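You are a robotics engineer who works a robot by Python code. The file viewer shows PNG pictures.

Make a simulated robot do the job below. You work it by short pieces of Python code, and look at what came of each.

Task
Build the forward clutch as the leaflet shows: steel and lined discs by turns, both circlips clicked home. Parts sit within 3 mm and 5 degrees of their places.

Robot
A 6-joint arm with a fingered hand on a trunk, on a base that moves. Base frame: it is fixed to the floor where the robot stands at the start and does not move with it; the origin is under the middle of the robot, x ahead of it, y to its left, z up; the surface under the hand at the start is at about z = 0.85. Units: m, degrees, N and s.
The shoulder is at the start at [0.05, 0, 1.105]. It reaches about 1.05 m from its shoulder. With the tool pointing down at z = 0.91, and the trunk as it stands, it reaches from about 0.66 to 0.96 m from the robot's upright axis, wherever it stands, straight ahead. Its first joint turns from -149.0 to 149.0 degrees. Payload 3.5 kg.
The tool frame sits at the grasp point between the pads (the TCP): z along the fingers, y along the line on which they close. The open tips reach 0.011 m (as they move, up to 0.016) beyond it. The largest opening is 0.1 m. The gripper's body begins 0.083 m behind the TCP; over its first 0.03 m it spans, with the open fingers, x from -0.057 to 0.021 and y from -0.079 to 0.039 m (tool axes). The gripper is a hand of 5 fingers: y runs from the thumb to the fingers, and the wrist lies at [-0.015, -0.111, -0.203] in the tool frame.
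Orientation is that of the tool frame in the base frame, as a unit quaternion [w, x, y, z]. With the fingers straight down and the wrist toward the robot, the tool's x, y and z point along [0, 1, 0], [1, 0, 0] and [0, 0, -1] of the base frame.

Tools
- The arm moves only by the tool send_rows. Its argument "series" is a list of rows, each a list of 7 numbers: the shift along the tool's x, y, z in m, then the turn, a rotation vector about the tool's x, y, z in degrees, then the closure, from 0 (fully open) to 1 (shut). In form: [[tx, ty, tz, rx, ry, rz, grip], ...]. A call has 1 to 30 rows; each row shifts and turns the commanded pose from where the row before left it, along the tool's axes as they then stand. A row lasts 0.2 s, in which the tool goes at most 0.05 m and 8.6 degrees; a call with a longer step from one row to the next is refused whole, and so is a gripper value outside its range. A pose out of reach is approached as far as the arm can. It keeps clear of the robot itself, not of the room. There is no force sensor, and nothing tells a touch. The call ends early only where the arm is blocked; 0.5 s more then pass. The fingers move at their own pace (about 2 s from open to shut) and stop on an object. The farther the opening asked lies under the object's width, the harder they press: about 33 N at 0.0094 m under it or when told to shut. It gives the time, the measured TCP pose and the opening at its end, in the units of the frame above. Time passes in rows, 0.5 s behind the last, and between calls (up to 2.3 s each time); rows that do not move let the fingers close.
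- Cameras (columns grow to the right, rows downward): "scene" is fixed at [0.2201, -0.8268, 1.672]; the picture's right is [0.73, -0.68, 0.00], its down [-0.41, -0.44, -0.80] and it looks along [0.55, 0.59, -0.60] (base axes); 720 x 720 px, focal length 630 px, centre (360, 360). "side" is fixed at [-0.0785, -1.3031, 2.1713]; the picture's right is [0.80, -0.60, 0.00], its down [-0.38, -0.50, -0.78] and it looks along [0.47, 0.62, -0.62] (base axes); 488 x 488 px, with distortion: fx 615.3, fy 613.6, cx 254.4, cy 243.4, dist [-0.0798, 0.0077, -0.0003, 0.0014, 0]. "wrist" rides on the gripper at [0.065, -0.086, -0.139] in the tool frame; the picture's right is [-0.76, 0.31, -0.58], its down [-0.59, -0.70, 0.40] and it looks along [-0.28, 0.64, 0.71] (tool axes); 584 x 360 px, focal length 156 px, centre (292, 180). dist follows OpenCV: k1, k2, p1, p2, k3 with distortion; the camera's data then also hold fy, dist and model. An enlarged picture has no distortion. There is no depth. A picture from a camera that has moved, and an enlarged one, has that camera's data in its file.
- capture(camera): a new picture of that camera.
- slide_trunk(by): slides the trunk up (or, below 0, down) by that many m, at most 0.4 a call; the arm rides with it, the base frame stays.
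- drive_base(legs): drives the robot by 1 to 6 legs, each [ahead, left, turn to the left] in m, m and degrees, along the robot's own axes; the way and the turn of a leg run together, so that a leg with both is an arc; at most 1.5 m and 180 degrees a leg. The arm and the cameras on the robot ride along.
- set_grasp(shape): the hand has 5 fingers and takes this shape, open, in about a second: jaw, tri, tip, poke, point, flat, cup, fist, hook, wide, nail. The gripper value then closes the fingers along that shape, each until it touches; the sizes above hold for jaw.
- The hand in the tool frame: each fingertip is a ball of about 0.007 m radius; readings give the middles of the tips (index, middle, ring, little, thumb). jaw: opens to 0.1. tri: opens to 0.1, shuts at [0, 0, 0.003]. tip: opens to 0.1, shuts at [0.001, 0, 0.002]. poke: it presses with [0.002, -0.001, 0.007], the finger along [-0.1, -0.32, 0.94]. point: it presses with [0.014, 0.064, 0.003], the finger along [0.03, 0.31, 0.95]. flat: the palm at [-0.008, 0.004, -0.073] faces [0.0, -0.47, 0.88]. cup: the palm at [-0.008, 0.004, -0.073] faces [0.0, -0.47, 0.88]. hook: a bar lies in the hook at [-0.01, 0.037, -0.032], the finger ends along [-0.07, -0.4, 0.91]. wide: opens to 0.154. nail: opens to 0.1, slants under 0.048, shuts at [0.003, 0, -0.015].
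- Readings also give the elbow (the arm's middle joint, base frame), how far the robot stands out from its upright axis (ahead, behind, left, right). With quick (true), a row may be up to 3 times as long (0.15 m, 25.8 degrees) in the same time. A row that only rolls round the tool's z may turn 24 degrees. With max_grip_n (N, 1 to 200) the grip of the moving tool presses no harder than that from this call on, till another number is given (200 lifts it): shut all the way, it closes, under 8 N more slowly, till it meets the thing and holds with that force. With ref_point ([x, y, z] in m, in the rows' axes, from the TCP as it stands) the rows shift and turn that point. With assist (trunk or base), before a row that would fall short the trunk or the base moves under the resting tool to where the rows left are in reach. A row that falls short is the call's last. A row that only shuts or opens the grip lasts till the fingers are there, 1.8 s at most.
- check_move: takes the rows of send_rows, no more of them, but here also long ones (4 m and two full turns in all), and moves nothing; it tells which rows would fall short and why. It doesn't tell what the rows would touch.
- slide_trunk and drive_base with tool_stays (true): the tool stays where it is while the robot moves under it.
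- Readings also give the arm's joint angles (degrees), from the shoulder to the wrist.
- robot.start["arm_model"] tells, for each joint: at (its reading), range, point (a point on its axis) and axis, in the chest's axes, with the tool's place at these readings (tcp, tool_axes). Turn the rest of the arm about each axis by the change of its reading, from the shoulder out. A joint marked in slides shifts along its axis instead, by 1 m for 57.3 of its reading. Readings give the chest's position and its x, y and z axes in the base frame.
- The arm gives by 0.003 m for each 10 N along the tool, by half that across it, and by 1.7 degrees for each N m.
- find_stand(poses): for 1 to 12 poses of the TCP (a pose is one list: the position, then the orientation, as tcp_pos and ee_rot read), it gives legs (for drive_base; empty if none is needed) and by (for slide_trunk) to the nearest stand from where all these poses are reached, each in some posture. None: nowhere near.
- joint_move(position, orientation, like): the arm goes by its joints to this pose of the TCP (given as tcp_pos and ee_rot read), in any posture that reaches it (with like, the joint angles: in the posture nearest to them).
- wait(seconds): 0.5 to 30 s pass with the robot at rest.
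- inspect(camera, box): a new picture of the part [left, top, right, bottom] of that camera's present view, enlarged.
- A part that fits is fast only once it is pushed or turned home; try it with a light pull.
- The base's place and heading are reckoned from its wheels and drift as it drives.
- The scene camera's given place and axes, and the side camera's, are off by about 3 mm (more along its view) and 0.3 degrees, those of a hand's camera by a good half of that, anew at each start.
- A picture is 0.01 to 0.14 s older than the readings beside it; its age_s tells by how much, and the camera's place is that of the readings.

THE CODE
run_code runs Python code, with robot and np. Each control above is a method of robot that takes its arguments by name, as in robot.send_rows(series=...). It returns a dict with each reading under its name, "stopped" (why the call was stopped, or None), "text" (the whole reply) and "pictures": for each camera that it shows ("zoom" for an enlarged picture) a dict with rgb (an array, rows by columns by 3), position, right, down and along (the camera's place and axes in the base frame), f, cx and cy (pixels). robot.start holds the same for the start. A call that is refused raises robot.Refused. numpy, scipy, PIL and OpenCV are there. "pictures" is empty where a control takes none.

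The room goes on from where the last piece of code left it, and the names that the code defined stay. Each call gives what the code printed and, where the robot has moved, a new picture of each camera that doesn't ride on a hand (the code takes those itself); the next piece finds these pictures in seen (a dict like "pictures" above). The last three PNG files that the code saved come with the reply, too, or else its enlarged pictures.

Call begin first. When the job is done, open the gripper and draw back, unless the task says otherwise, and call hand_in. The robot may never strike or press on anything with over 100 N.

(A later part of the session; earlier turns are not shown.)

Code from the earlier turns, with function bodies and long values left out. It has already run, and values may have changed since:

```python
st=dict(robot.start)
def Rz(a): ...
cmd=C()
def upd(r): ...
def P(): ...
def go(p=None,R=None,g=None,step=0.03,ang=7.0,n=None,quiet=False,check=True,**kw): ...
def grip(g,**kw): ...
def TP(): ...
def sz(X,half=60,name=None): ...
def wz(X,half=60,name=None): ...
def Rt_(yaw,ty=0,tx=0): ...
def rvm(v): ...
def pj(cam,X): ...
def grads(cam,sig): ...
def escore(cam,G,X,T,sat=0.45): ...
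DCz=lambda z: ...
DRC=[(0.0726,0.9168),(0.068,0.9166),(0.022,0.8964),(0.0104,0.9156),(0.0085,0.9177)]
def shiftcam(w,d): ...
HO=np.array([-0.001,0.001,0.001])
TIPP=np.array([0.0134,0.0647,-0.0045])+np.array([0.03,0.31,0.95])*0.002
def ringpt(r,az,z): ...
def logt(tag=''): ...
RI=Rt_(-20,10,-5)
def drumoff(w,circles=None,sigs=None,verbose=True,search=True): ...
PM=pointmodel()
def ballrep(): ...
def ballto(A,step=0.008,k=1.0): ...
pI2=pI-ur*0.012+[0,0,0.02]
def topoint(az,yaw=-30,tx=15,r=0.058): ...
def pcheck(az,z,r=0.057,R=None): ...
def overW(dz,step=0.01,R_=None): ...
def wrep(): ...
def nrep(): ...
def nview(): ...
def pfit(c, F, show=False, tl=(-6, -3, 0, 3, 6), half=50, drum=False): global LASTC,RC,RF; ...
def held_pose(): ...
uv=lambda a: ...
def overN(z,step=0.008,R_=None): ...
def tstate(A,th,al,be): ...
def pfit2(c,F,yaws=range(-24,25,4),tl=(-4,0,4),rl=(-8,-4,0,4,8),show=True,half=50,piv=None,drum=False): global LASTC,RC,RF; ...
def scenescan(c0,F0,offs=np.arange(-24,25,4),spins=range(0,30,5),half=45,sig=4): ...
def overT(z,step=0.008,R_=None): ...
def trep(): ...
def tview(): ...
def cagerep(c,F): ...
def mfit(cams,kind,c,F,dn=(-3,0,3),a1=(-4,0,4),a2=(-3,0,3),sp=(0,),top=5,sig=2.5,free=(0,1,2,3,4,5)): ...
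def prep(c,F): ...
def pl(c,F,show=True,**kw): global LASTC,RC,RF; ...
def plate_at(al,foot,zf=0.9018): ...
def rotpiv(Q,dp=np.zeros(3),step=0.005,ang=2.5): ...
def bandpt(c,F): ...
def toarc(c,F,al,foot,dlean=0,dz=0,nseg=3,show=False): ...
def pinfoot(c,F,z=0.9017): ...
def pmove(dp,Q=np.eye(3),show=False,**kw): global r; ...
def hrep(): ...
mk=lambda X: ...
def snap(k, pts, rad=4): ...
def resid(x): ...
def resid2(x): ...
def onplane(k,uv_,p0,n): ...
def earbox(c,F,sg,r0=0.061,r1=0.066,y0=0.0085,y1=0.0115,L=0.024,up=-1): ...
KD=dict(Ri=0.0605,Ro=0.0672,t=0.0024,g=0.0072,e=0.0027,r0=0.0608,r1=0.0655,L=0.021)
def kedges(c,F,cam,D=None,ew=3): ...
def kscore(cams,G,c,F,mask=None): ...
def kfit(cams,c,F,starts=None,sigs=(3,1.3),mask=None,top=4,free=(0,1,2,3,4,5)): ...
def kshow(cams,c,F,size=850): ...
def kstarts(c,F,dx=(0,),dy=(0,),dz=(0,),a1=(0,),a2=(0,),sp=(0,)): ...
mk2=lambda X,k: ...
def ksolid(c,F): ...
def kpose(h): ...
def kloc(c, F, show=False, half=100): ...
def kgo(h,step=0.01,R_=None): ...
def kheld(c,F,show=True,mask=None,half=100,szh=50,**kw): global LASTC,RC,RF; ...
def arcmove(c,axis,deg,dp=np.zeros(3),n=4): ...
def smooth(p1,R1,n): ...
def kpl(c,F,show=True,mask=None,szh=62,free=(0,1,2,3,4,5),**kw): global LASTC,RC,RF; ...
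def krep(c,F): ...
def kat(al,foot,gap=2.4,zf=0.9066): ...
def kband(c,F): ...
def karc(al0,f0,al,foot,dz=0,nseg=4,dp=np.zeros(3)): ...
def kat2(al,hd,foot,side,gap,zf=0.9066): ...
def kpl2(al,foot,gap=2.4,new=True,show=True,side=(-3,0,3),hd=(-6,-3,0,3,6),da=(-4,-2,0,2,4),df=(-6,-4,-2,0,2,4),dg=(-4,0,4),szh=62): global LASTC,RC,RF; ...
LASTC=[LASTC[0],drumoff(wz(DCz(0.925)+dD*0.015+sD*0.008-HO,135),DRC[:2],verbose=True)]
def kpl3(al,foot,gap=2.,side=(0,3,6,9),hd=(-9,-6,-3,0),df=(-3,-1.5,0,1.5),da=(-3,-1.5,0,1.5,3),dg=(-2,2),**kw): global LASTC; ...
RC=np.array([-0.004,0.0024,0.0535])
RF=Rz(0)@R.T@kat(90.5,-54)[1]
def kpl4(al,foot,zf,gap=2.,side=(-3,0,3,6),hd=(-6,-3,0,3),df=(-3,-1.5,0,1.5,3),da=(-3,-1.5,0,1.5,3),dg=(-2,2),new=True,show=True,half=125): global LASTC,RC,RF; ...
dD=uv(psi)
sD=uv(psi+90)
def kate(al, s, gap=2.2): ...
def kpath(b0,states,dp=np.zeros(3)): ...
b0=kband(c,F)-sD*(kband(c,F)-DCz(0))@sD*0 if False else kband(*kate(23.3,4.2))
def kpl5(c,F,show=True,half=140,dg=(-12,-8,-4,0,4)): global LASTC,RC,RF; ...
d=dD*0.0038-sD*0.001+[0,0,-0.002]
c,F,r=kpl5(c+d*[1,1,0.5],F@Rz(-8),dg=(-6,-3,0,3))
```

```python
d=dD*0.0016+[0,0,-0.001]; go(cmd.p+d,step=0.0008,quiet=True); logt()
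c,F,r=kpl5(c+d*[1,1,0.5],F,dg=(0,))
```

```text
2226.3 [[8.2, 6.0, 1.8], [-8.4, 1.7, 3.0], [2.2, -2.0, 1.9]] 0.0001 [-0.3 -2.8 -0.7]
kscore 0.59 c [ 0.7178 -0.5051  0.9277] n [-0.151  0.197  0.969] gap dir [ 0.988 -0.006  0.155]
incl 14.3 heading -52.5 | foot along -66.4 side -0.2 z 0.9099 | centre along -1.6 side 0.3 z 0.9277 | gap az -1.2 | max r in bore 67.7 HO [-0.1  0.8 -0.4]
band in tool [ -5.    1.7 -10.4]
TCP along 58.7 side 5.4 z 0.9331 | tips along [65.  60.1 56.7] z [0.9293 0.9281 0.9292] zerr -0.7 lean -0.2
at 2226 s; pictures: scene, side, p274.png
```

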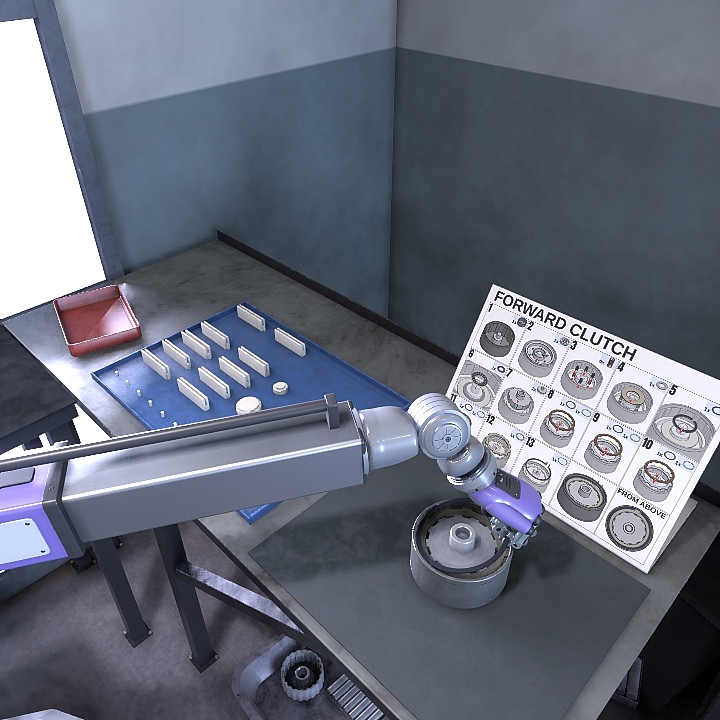

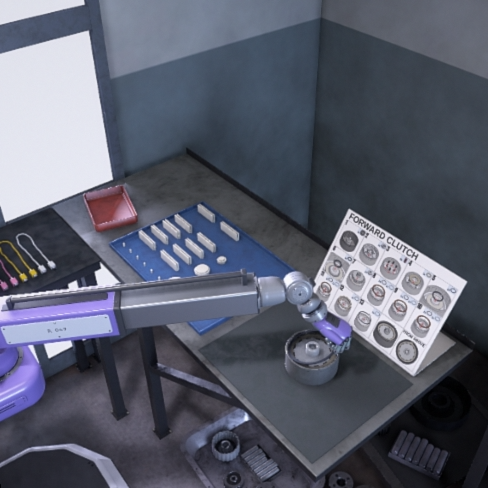

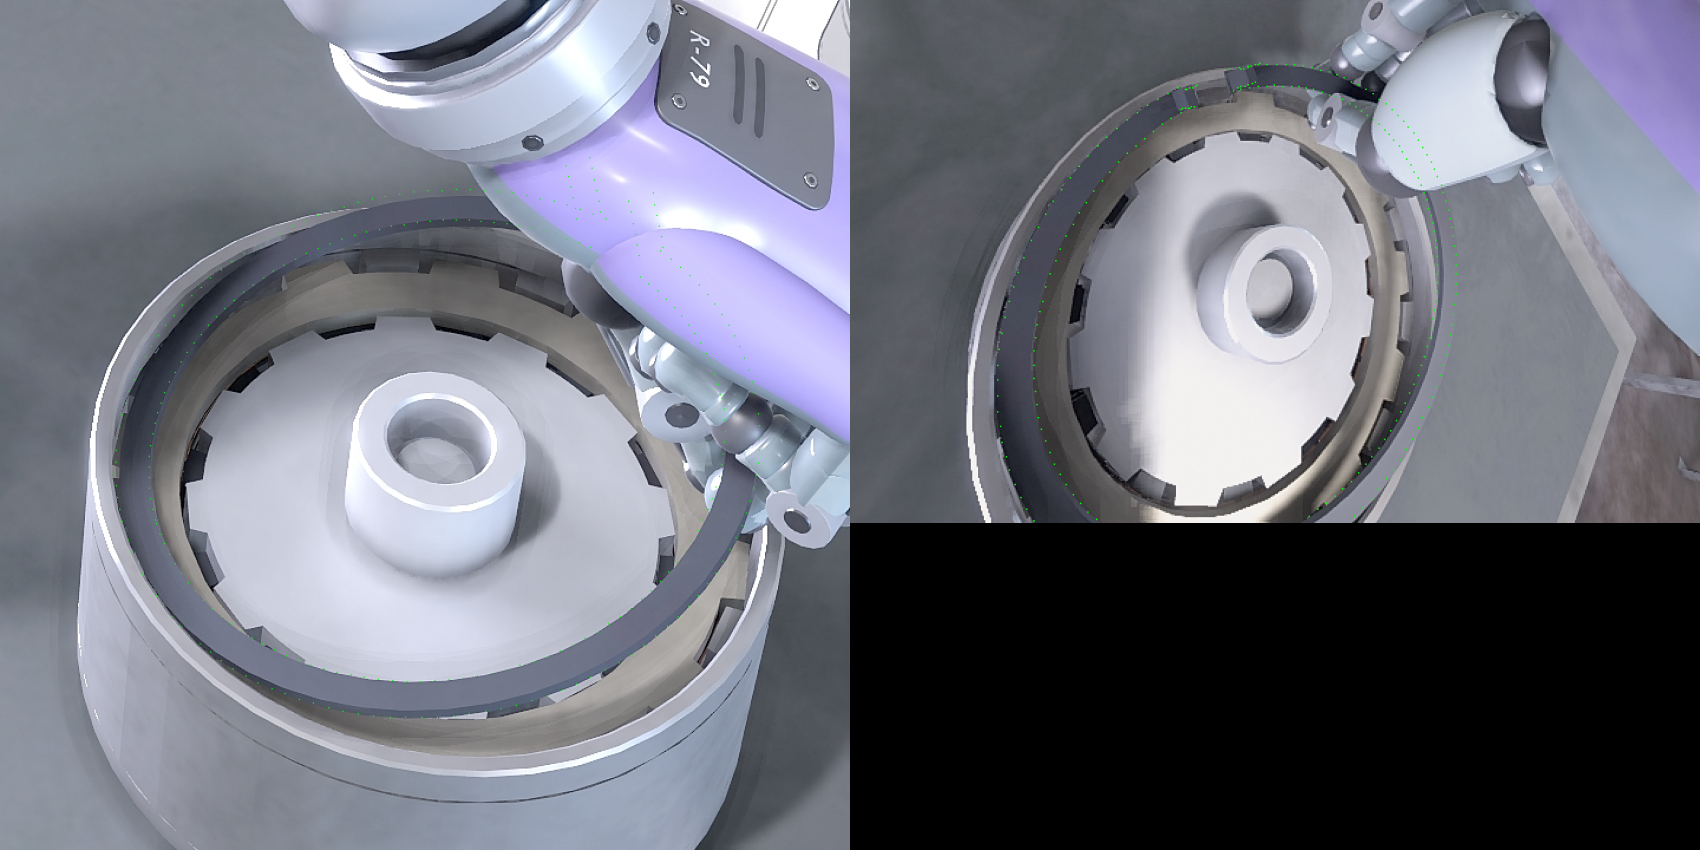

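```python
d=-dD*0.0006+[0,0,-0.002]; go(cmd.p+d,step=0.0008,quiet=True); logt()
c,F,r=kpl4(15,-66.5,0.907,gap=-1,side=(-4,0,4,8,12,16),hd=(-12,-8,-4,0,4),df=(-1.5,0,1.5),da=(-1.5,0,1.5),dg=(0,),half=140)
```

```text
2227.5 [[8.2, 6.0, 1.8], [-8.1, 0.6, 3.0], [2.7, -2.0, 2.0]] 0.0001 [-0.8 -2.9 -1.4]
kscore 0.62 c [ 0.7232 -0.5011  0.9164] n [-0.137  0.19   0.972] gap dir [0.99 0.05 0.13]
incl 13.6 heading -54.2 | foot along -66.6 side 8.4 z 0.8994 | centre along -1.6 side 7.0 z 0.9164 | gap az 2.1 | max r in bore 74.4 HO [-0.2  0.6 -0.5]
band in tool [ 2.2  2.4 -0.6]
TCP along 58.0 side 4.9 z 0.9307 | tips along [64.3 58.3 56.1] z [0.9269 0.9257 0.9267] zerr -1.4 lean -0.2
at 2227 s; pictures: scene, side, p275.png
```

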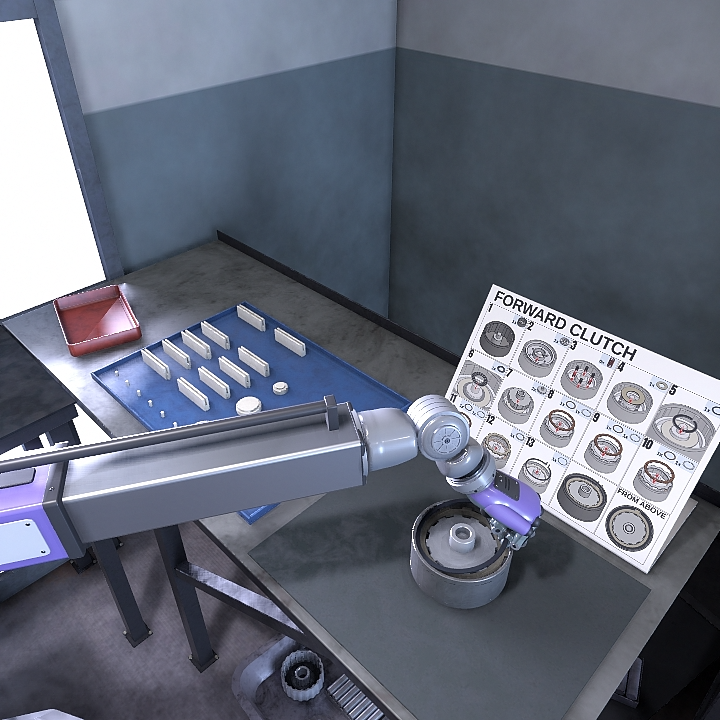

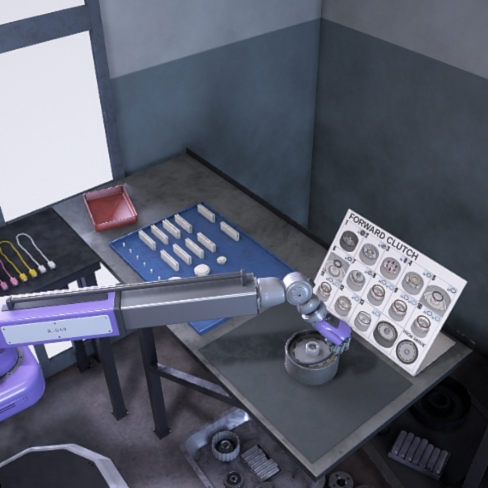

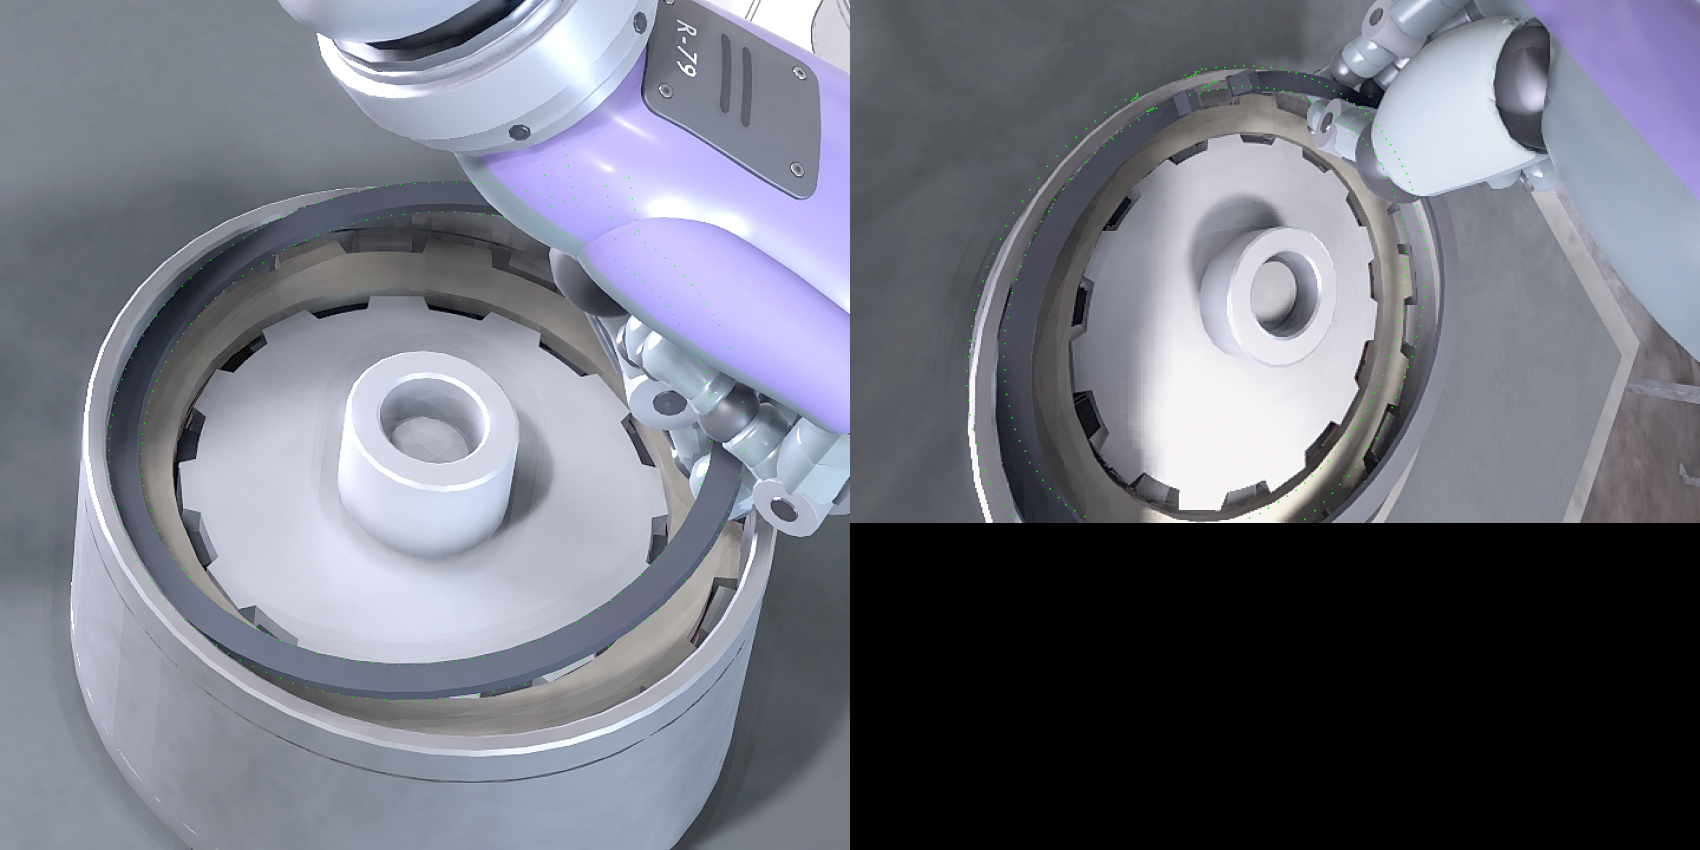

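```python
for g in (0.93,0.895,0.86,0.80):
    grip(g,max_grip_n=200); logt()
upd(robot.wait(seconds=0.5))
LASTC=[sz(DCz(0.91),62),drumoff(wz(DCz(0.915)-HO+dD*0.008+sD*0.004,140),DRC[:2],verbose=False)]
kshow(LASTC,DCz(0.9082),Rz(0)); hrep()
```

```text
2228.6 [[9.6, 9.6, 2.9], [-8.7, 9.8, 3.5], [-0.4, -12.0, 3.2]] 0.0105 [ 0.6 -3.1 -1.7]
 2229.1 [[9.0, 12.3, 3.3], [-10.8, 13.0, 3.9], [0.6, -13.0, 2.5]] 0.0137 [ 0.6 -3.  -1.4]
 2229.7 [[8.4, 14.0, 3.4], [-9.6, 14.9, 3.9], [0.0, -14.6, 3.9]] 0.014 [ 0.  -2.3 -1.7]
 2230.3 [[9.7, 17.0, 3.4], [-9.0, 16.9, 5.3], [-0.3, -18.6, 2.6]] 0.0201 [ 0.  -2.2 -1.6]
TCP along 58.3 side 5.4 z 0.9297 | tips along [75.7 74.9 39.9] z [0.9243 0.9224 0.925 ] zerr -1.6 lean -0.2
at 2231 s; pictures: scene, side, p276.png
```

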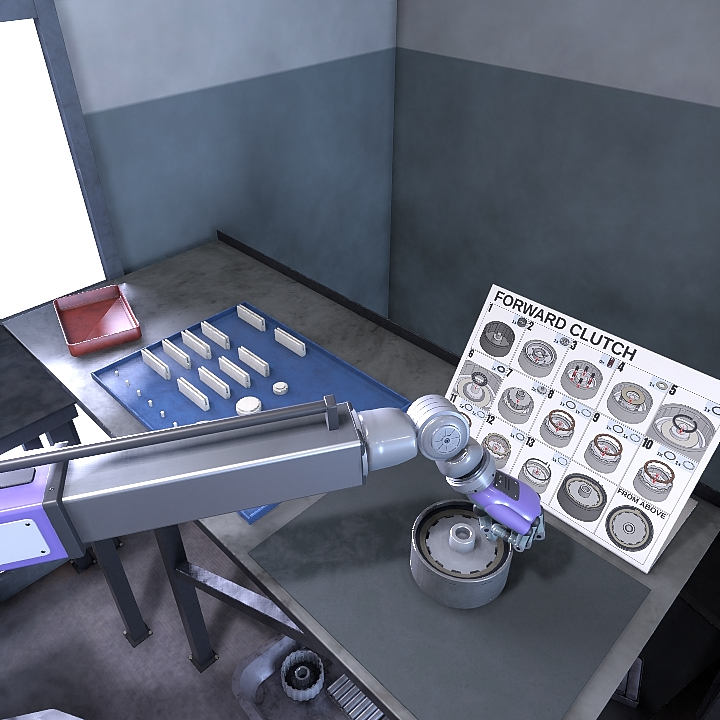

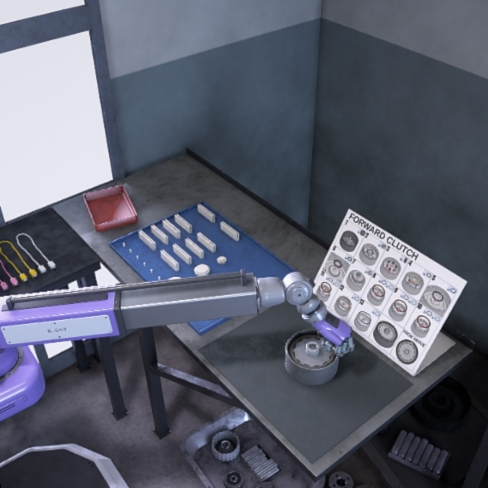

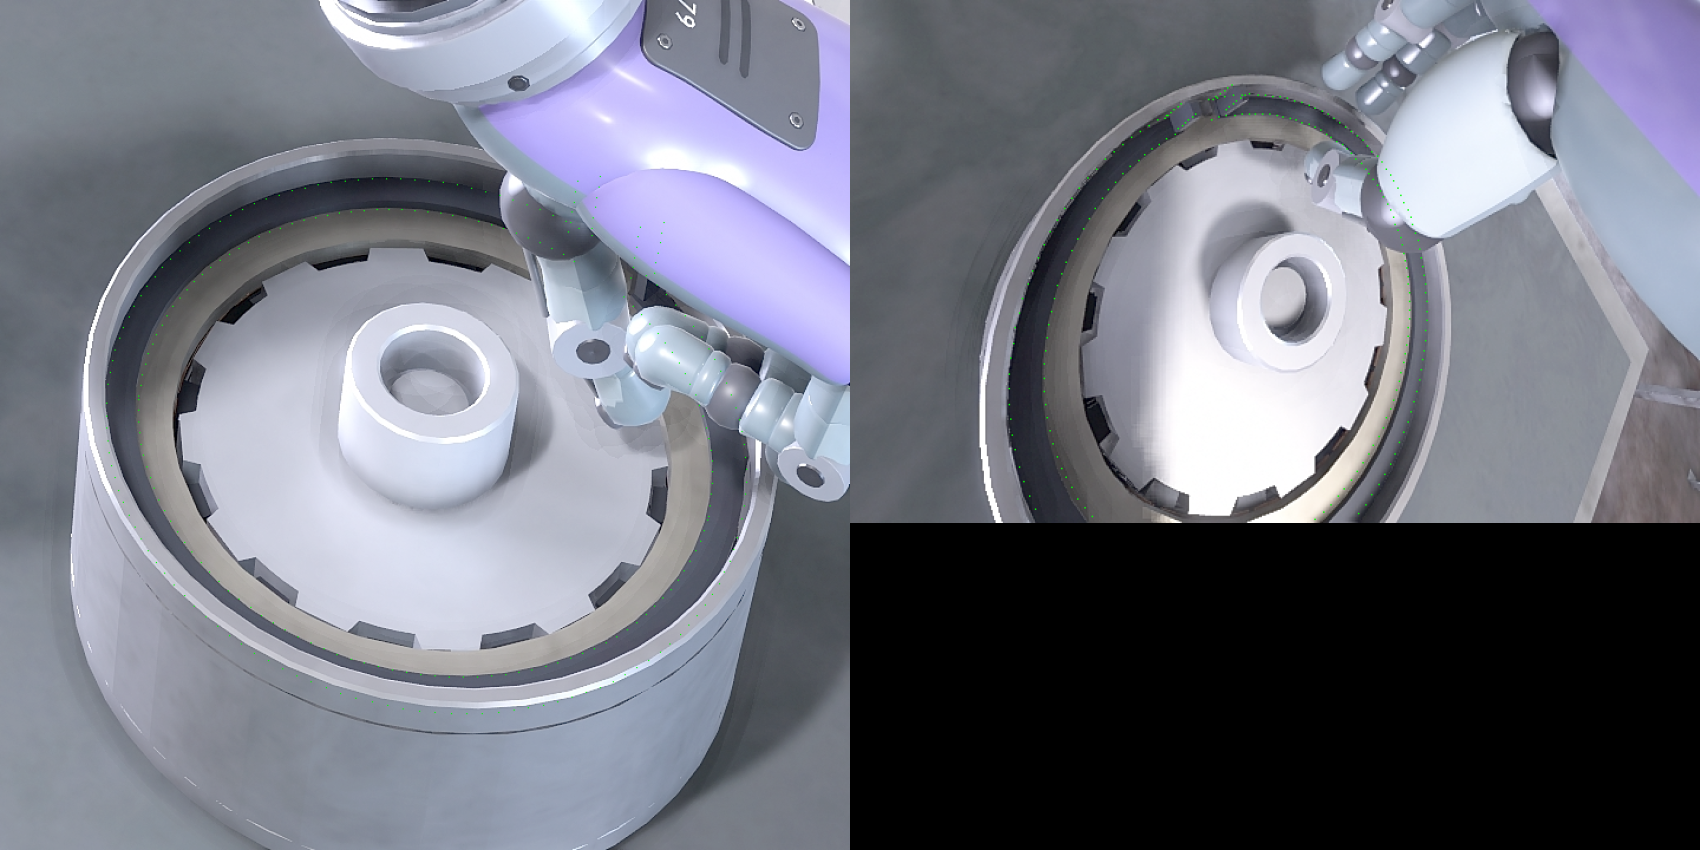

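```python
print(pI2,RI,PM)
go(cmd.p+[0,0,0.02],step=0.005,quiet=True); go(cmd.p+[0,0,0.06],step=0.015,quiet=True); logt()
```

```text
[ 0.7538 -0.5536  0.9949] [[ 0.3226  0.9361  0.14  ]
 [ 0.9306 -0.3407  0.1338]
 [ 0.173   0.0872 -0.9811]] [[ 0.     -0.025  -0.087   0.013 ]
 [ 0.0025 -0.0233 -0.0822  0.0128]
 [ 0.005  -0.0217 -0.0773  0.0127]
 [ 0.0075 -0.02   -0.0725  0.0125]
 [ 0.01   -0.0183 -0.0677  0.0123]
 [ 0.0125 -0.0167 -0.0628  0.0122]
 [ 0.015  -0.015  -0.058   0.012 ]
 [ 0.015  -0.015  -0.058   0.012 ]
 [ 0.0158 -0.0108 -0.0542  0.0115]
 [ 0.0167 -0.0067 -0.0503  0.011 ]
 [ 0.0175 -0.0025 -0.0465  0.0105]
 [ 0.0183  0.0017 -0.0427  0.01  ]
 [ 0.0192  0.0058 -0.0388  0.0095]
 [ 0.02    0.01   -0.035   0.009 ]
 [ 0.02    0.01   -0.035   0.009 ]
 [ 0.0195  0.0152 -0.0323  0.0088]
 [ 0.019   0.0205 -0.0295  0.0085]
 [ 0.0185  0.0257 -0.0267  0.0083]
 [ 0.018   0.031  -0.024   0.008 ]
 [ 0.01    0.033  -0.081   0.0085]
 [ 0.0102  0.0353 -0.0764  0.0086]
 [ 0.0104  0.0377 -0.0719  0.0086]
 [ 0.0107  0.04   -0.0673  0.0087]
 [ 0.0109  0.0423 -0.0628  0.0087]
 [ 0.0111  0.0447 -0.0582  0.0088]
 [ 0.0113  0.047  -0.0537  0.0088]
 [ 0.0116  0.0493 -0.0491  0.0089]
 [ 0.0118  0.0517 -0.0446  0.0089]
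 [ 0.012   0.054  -0.04    0.009 ]
 [ 0.012   0.054  -0.04    0.009 ]
 [ 0.0123  0.0555 -0.0345  0.0085]
 [ 0.0125  0.057  -0.029   0.008 ]
 [ 0.0127  0.0585 -0.0235  0.0075]
 [ 0.013   0.06   -0.018   0.007 ]
 [ 0.013   0.06   -0.018   0.007 ]
 [ 0.0131  0.0618 -0.0129  0.007 ]
 [ 0.0133  0.0635 -0.0077  0.007 ]
 [ 0.0134  0.0653 -0.0026  0.007 ]
 [-0.01    0.036  -0.079   0.009 ]
 [-0.0102  0.0353 -0.0735  0.009 ]
 [-0.0103  0.0347 -0.068   0.009 ]
 [-0.0105  0.034  -0.0625  0.009 ]
 [-0.0107  0.0333 -0.057   0.009 ]
 [-0.0108  0.0327 -0.0515  0.009 ]
 [-0.011   0.032  -0.046   0.009 ]
 [-0.0112  0.0313 -0.0405  0.009 ]
 [-0.0113  0.0307 -0.035   0.009 ]
 [-0.0115  0.03   -0.0295  0.009 ]
 [-0.0115  0.03   -0.0295  0.009 ]
 [-0.0111  0.025  -0.0302  0.0087]
 [-0.0107  0.02   -0.031   0.0083]
 [-0.0103  0.015  -0.0318  0.008 ]
 [-0.0098  0.01   -0.0325  0.0077]
 [-0.0094  0.005  -0.0333  0.0073]
 [-0.009   0.     -0.034   0.007 ]
 [-0.009   0.     -0.034   0.007 ]
 [-0.009  -0.005  -0.036   0.007 ]
 [-0.009  -0.01   -0.038   0.007 ]
 [-0.009  -0.015  -0.04    0.007 ]
 [-0.009  -0.02   -0.042   0.007 ]
 [-0.0305  0.0305 -0.079   0.009 ]
 [-0.0304  0.0297 -0.0735  0.0089]
 [-0.0304  0.0289 -0.068   0.0089]
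 [-0.0303  0.0281 -0.0625  0.0088]
 [-0.0302  0.0272 -0.057   0.0088]
 [-0.0302  0.0264 -0.0515  0.0087]
 [-0.0301  0.0256 -0.046   0.0086]
 [-0.0301  0.0248 -0.0405  0.0086]
 [-0.03    0.024  -0.035   0.0085]
 [-0.03    0.024  -0.035   0.0085]
 [-0.029   0.0186 -0.0358  0.0082]
 [-0.028   0.0132 -0.0366  0.0079]
 [-0.027   0.0078 -0.0374  0.0076]
 [-0.026   0.0024 -0.0382  0.0073]
 [-0.025  -0.003  -0.039   0.007 ]
 [-0.025  -0.003  -0.039   0.007 ]
 [-0.0247 -0.009  -0.0413  0.007 ]
 [-0.0243 -0.015  -0.0437  0.007 ]
 [-0.024  -0.021  -0.046   0.007 ]
 [-0.049   0.021  -0.0795  0.008 ]
 [-0.0486  0.0204 -0.0744  0.008 ]
 [-0.0481  0.0199 -0.0694  0.008 ]
 [-0.0477  0.0193 -0.0643  0.008 ]
 [-0.0473  0.0187 -0.0592  0.008 ]
 [-0.0469  0.0181 -0.0541  0.008 ]
 [-0.0464  0.0176 -0.0491  0.008 ]
 [-0.046   0.017  -0.044   0.008 ]
 [-0.046   0.017  -0.044   0.008 ]
 [-0.0437  0.0123 -0.045   0.0076]
 [-0.0415  0.0075 -0.046   0.0073]
 [-0.0393  0.0027 -0.047   0.0069]
 [-0.037  -0.002  -0.048   0.0065]
 [-0.037  -0.002  -0.048   0.0065]
 [-0.0363 -0.0073 -0.0477  0.0065]
 [-0.0357 -0.0127 -0.0473  0.0065]
 [-0.035  -0.018  -0.047   0.0065]
 [ 0.01    0.03   -0.083   0.012 ]
 [ 0.0094  0.0251 -0.0849  0.0123]
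 [ 0.0088  0.0203 -0.0867  0.0126]
 [ 0.0081  0.0154 -0.0886  0.0129]
 [ 0.0075  0.0105 -0.0905  0.0132]
 [ 0.0069  0.0056 -0.0924  0.0136]
 [ 0.0063  0.0008 -0.0943  0.0139]
 [ 0.0056 -0.0041 -0.0961  0.0142]
 [ 0.005  -0.009  -0.098   0.0145]
 [ 0.0044 -0.0139 -0.0999  0.0148]
 [ 0.0037 -0.0187 -0.1017  0.0151]
 [ 0.0031 -0.0236 -0.1036  0.0154]
 [ 0.0025 -0.0285 -0.1055  0.0158]
 [ 0.0019 -0.0334 -0.1074  0.0161]
 [ 0.0013 -0.0382 -0.1092  0.0164]
 [ 0.0006 -0.0431 -0.1111  0.0167]
 [ 0.     -0.048  -0.113   0.017 ]
 [-0.049   0.019  -0.082   0.01  ]
 [-0.0481  0.0145 -0.0842  0.0103]
 [-0.0472  0.01   -0.0863  0.0107]
 [-0.0462  0.0055 -0.0885  0.011 ]
 [-0.0453  0.001  -0.0907  0.0113]
 [-0.0444 -0.0035 -0.0928  0.0117]
 [-0.0435 -0.008  -0.095   0.012 ]
 [-0.0426 -0.0125 -0.0972  0.0123]
 [-0.0417 -0.017  -0.0993  0.0127]
 [-0.0408 -0.0215 -0.1015  0.013 ]
 [-0.0398 -0.026  -0.1037  0.0133]
 [-0.0389 -0.0305 -0.1058  0.0137]
 [-0.038  -0.035  -0.108   0.014 ]
 [-0.01    0.03   -0.083   0.012 ]
 [-0.0101  0.0251 -0.0849  0.0126]
 [-0.0103  0.0203 -0.0867  0.0132]
 [-0.0104  0.0154 -0.0886  0.0139]
 [-0.0105  0.0105 -0.0905  0.0145]
 [-0.0106  0.0056 -0.0924  0.0151]
 [-0.0107  0.0008 -0.0943  0.0158]
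 [-0.0109 -0.0041 -0.0961  0.0164]
 [-0.011  -0.009  -0.098   0.017 ]
 [-0.0111 -0.0139 -0.0999  0.0176]
 [-0.0112 -0.0187 -0.1017  0.0182]
 [-0.0114 -0.0236 -0.1036  0.0189]
 [-0.0115 -0.0285 -0.1055  0.0195]
 [-0.0116 -0.0334 -0.1074  0.0201]
 [-0.0118 -0.0382 -0.1092  0.0208]
 [-0.0119 -0.0431 -0.1111  0.0214]
 [-0.012  -0.048  -0.113   0.022 ]
 [-0.03    0.026  -0.083   0.012 ]
 [-0.0295  0.0214 -0.0849  0.0126]
 [-0.029   0.0168 -0.0867  0.0132]
 [-0.0285  0.0121 -0.0886  0.0139]
 [-0.028   0.0075 -0.0905  0.0145]
 [-0.0275  0.0029 -0.0924  0.0151]
 [-0.027  -0.0018 -0.0943  0.0158]
 [-0.0265 -0.0064 -0.0961  0.0164]
 [-0.026  -0.011  -0.098   0.017 ]
 [-0.0255 -0.0156 -0.0999  0.0176]
 [-0.025  -0.0203 -0.1017  0.0182]
 [-0.0245 -0.0249 -0.1036  0.0189]
 [-0.024  -0.0295 -0.1055  0.0195]
 [-0.0235 -0.0341 -0.1074  0.0201]
 [-0.023  -0.0387 -0.1092  0.0208]
 [-0.0225 -0.0434 -0.1111  0.0214]
 [-0.022  -0.048  -0.113   0.022 ]
 [-0.015  -0.068  -0.144   0.036 ]
 [-0.015  -0.0711 -0.1482  0.0374]
 [-0.015  -0.0741 -0.1524  0.0387]
 [-0.015  -0.0772 -0.1566  0.0401]
 [-0.015  -0.0803 -0.1609  0.0414]
 [-0.015  -0.0834 -0.1651  0.0428]
 [-0.015  -0.0864 -0.1693  0.0441]
 [-0.015  -0.0895 -0.1735  0.0455]
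 [-0.015  -0.0926 -0.1777  0.0469]
 [-0.015  -0.0956 -0.1819  0.0482]
 [-0.015  -0.0987 -0.1861  0.0496]
 [-0.015  -0.1018 -0.1904  0.0509]
 [-0.015  -0.1049 -0.1946  0.0523]
 [-0.015  -0.1079 -0.1988  0.0536]
 [-0.015  -0.111  -0.203   0.055 ]
 [ 0.065  -0.086  -0.139   0.018 ]
 [ 0.06   -0.086  -0.1413  0.0169]
 [ 0.055  -0.086  -0.1436  0.0157]
 [ 0.05   -0.086  -0.1459  0.0146]
 [ 0.045  -0.086  -0.1481  0.0134]
 [ 0.04   -0.086  -0.1504  0.0123]
 [ 0.035  -0.086  -0.1527  0.0111]
 [ 0.03   -0.086  -0.155   0.01  ]]
 2233.1 [[9.7, 17.0, 3.4], [-9.0, 16.9, 5.3], [-0.7, -18.4, 2.8]] 0.0198 [-1.1 -1.7 -0.7]
at 2233 s; pictures: scene, side
```

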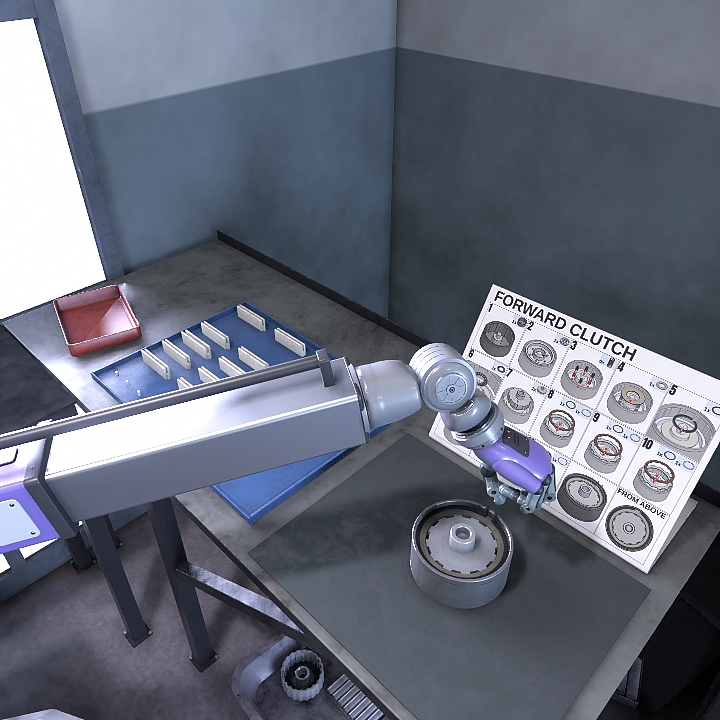

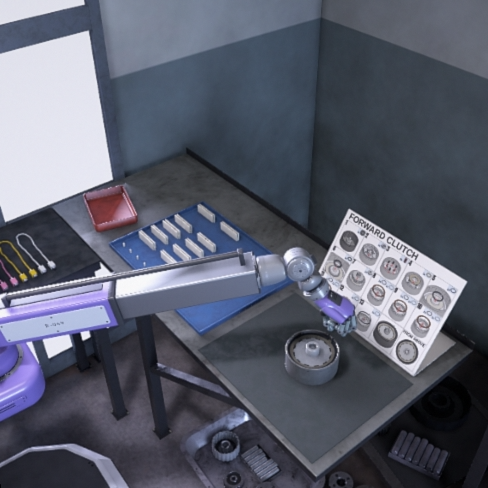

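```python
def kseat(show=True,g0=0.):
    global LASTC
    LASTC=[sz(DCz(0.912),55),drumoff(wz(DCz(0.912)-HO,85),DRC[:2],verbose=True)]
    c0=DCz(0.9082); F0=Rz(g0); c,F=kfit(LASTC,c0,F0,starts=kstarts(c0,F0,dz=(-1,0,1,2),sp=(-6,-4,-2,0,2,4,6)),top=4)
    print('off',((c-DCz(0))[:2]*1000).round(1),'z %.4f tilt %.2f gap az %.1f'%(c[2],np.degrees(np.arccos(F[2,2])),np.degrees(np.arctan2(F[1,0],F[0,0]))))
    if show: kshow(LASTC,c,F)
    return c,F
c,F=kseat()
```

```text
HO [-0.  -0.8 -1.1] score 0.698
kscore 0.77 c [ 0.7186 -0.5062  0.9086] n [0.003 0.007 1.   ] gap dir [ 0.999 -0.044 -0.002]
off [0.1 0.4] z 0.9086 tilt 0.43 gap az -2.5
at 2233 s; pictures: p277.png
```

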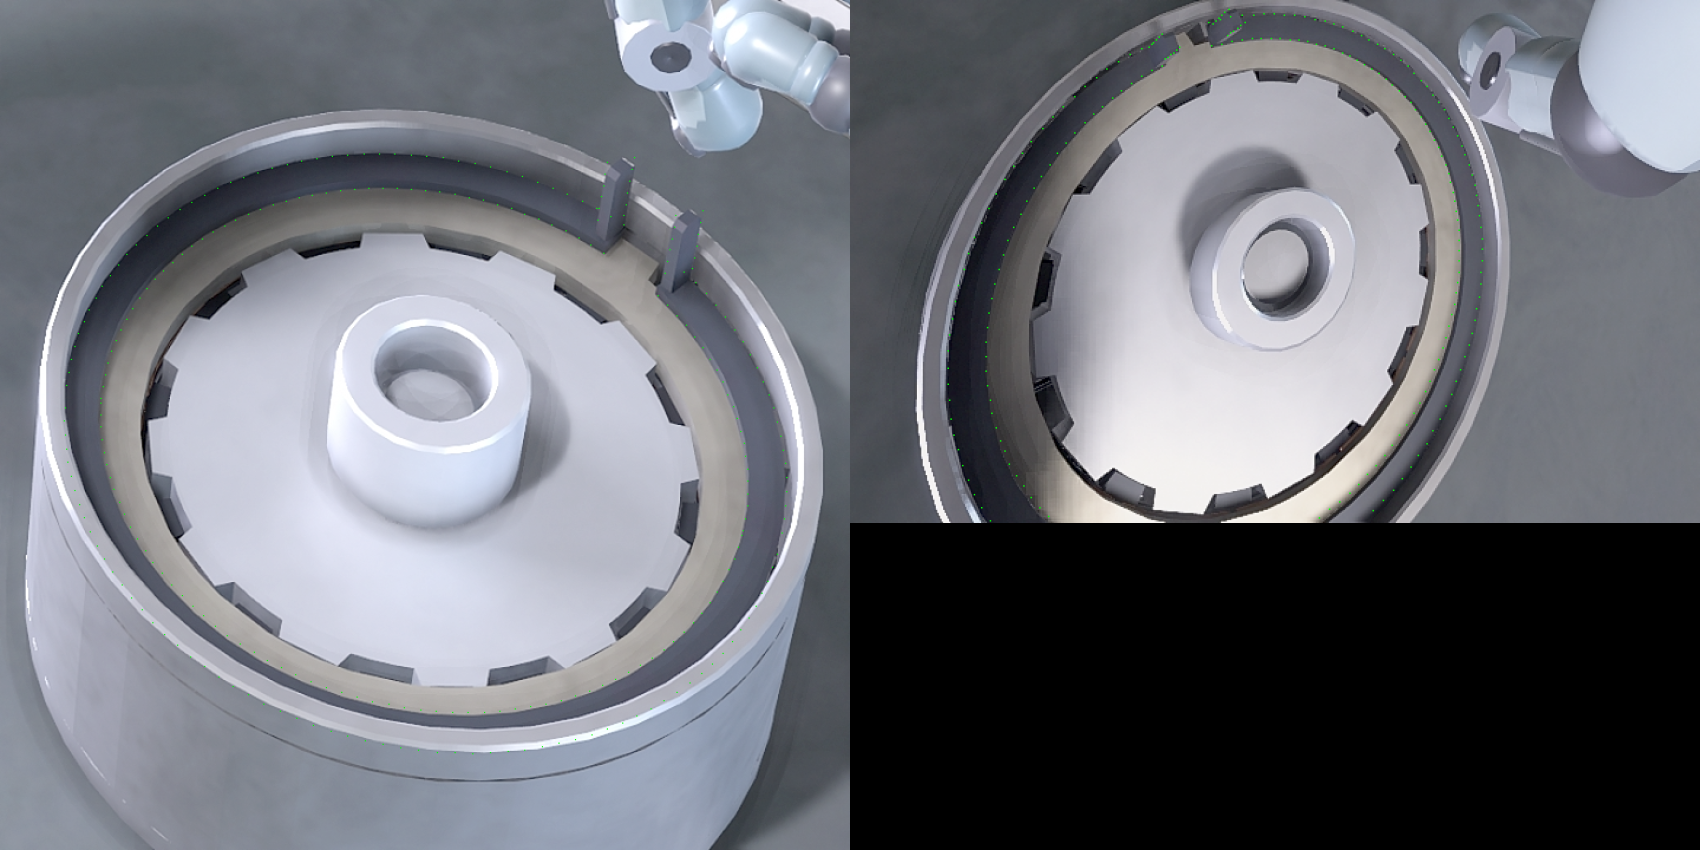

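```python
cKs,FKs=c.copy(),F.copy()
from scipy.spatial import cKDTree
def earclear(az,z,r,R_,c=None,F=None):
    X=ksolid(cKs,FKs); X=X[X[:,2]>0.911]; p_=ringpt(r,az,z)-R_@(TIPP+np.array([0.03,0.31,0.95])*0.002); Y=p_+PM[:,:3]@R_.T
    d=cKDTree(X).query(Y)[0]-PM[:,3]; far=np.linalg.norm(PM[:,:3]-TIPP,axis=1)>0.004
    return round(d[~far].min()*1000,1),round(d[far].min()*1000,1)
R_=Rt_(-30,0,15)
for az in (-28,-20,-17.8): print(az,earclear(az,0.9255,0.063,R_),end=' '); pcheck(az,0.9255,0.063,R_)
for az in (-28,-60,-90,-120,-150,180,150,120,90,60,30,2): print(az,earclear(az,0.9165,0.0605,R_),end=' '); pcheck(az,0.9165,0.0605,R_)
```

```text
-28 (np.float64(11.4), np.float64(11.5)) clear finger 4.8 rest 25.6 [ 32.  95.   0.  17.   1. -73.  -3.]
-20 (np.float64(2.8), np.float64(3.0)) clear finger 4.8 rest 25.6 [ 32.  95.   0.  17.   1. -73.  -2.]
-17.8 (np.float64(0.4), np.float64(0.7)) clear finger 4.8 rest 25.6 [ 32.  95.   0.  17.   1. -73.  -2.]
-28 (np.float64(10.9), np.float64(11.1)) clear finger 1.0 rest 17.3 [ 32.  94.   0.  17.   1. -72.  -3.]
-60 (np.float64(43.5), np.float64(43.8)) clear finger 0.9 rest 17.4 [ 35.  94.   0.  17.   2. -72.  -5.]
-90 (np.float64(70.6), np.float64(70.9)) clear finger 0.8 rest 17.2 [ 37.  94.   0.  16.   3. -72.  -7.]
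-120 (np.float64(92.5), np.float64(92.8)) clear finger 0.7 rest 16.9 [ 38.  94.   0.  14.   3. -72.  -8.]
-150 (np.float64(107.5), np.float64(107.9)) clear finger 0.7 rest 16.8 [ 37.  94.   0.  12.   3. -73.  -8.]
180 (np.float64(114.6), np.float64(115.0)) clear finger 0.7 rest 16.8 [ 36.  95.   0.  11.   2. -73.  -6.]
150 (np.float64(109.1), np.float64(109.5)) clear finger 0.7 rest 16.8 [ 33.  95.   0.  10.   1. -73.  -3.]
120 (np.float64(95.0), np.float64(95.4)) clear finger 0.8 rest 17.0 [ 30.  95.   0.  11.   0. -73.  -0.]
90 (np.float64(74.0), np.float64(74.3)) clear finger 0.9 rest 17.2 [ 28.  94.   0.  12.  -1. -72.   1.]
60 (np.float64(47.5), np.float64(47.7)) clear finger 1.0 rest 17.4 [ 28.  94.   0.  14.  -1. -72.   2.]
30 (np.float64(17.2), np.float64(17.5)) clear finger 1.0 rest 17.6 [ 29.  94.   0.  15.  -1. -72.   1.]
2 (np.float64(-3.9), np.float64(-3.7)) clear finger 1.0 rest 17.6 [ 30.  94.   0.  17.   0. -72.  -0.]
at 2233 s; pictures: none, as the robot has not moved
```

```python
topoint(-30,r=0.062); print(cmd.g,st['shape'])
ballto(ringpt(0.063,-27,0.9265),step=0.004); drumoff(wz(DCz(0.9),100)); b=ballrep()
cams=[sz(ringpt(0.063,-10,0.92),26),shiftcam(wz(ringpt(0.063,-10,0.92)-HO,45),HO)]; kshow(cams,cKs,FKs)
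print([pj(k,b[None]).round() for k in cams],[k['rgb'].shape for k in cams])
```

```text
HO [-0.7  1.  -1. ] score 0.789
 ball r 62.0 az -30.0 z 0.9350 zerr -0.9 [13.9 62.5 -2.9]
0.0 point
HO [-0.4  0.9 -1. ] score 0.747
 ball r 62.6 az -26.3 z 0.9256 zerr -2.5 [13.9 62.5 -2.9]
[array([[461., 444.]]), array([[378., 211.]])] [(720, 720, 3), (360, 584, 3)]
at 2243 s; pictures: scene, side, p278.png
```

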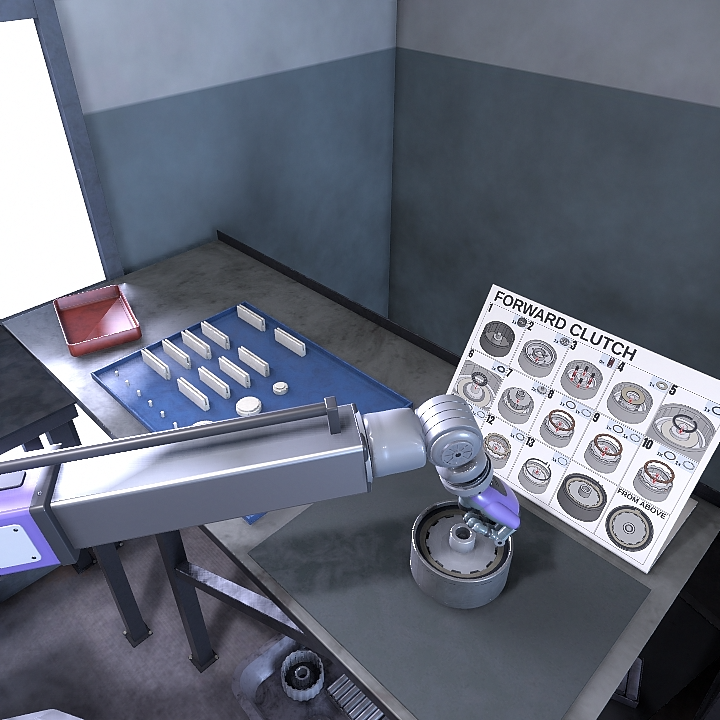

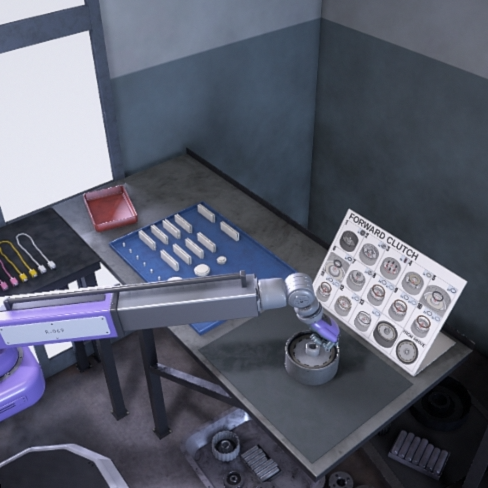

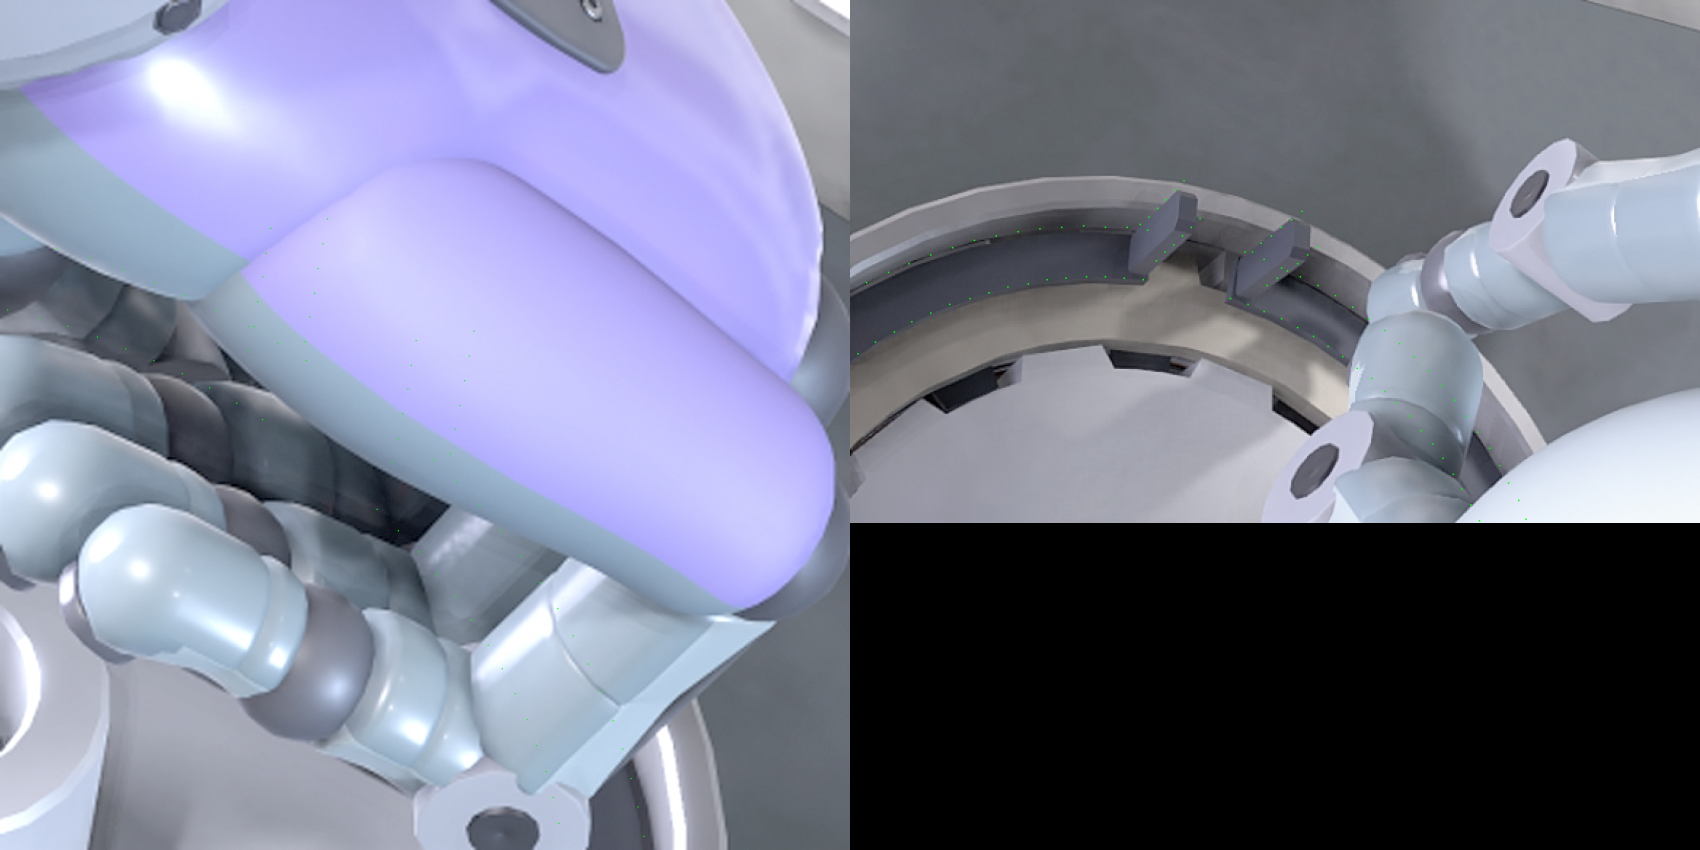

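```python
KD['L']=0.0198
def kspin(g0,show=False):
    w=drumoff(wz(DCz(0.9),100),verbose=False); k=shiftcam(wz(ringpt(0.063,-4,0.92)-HO,45),HO); G=grads(k,1.5); gs=np.arange(g0-4,g0+6.01,0.2); ear=lambda X:X[:,2]>0.9115
    sc=[]
    for g in gs:
        X,T_=kedges(cKs*[1,1,0]+[0,0,0.9084],Rz(g),np.array(k['position'])); m=ear(X); sc.append(escore(k,G,X[m],T_[m]))
    g=gs[int(np.argmax(sc))]; print('  gap az %.1f score %.2f'%(g,max(sc)))
    if show: kshow([k,w],cKs*[1,1,0]+[0,0,0.9084],Rz(g))
    return g
g=kspin(-2.5)
for az in (-20,-17,-15.5):
    ballto(ringpt(0.063,az,0.9252),step=0.0015); g=kspin(g,show=(az==-15.5)); ballrep()
```

```text
gap az -2.7 score 0.68
  gap az -2.9 score 0.66
 ball r 62.9 az -20.2 z 0.9249 zerr -1.8 [13.9 62.5 -2.9]
  gap az -3.1 score 0.67
 ball r 63.1 az -16.3 z 0.9249 zerr -2.5 [13.9 62.5 -2.9]
  gap az -2.9 score 0.69
 ball r 63.3 az -15.9 z 0.9249 zerr -3.0 [13.9 62.5 -2.9]
at 2246 s; pictures: scene, side, p279.png
```

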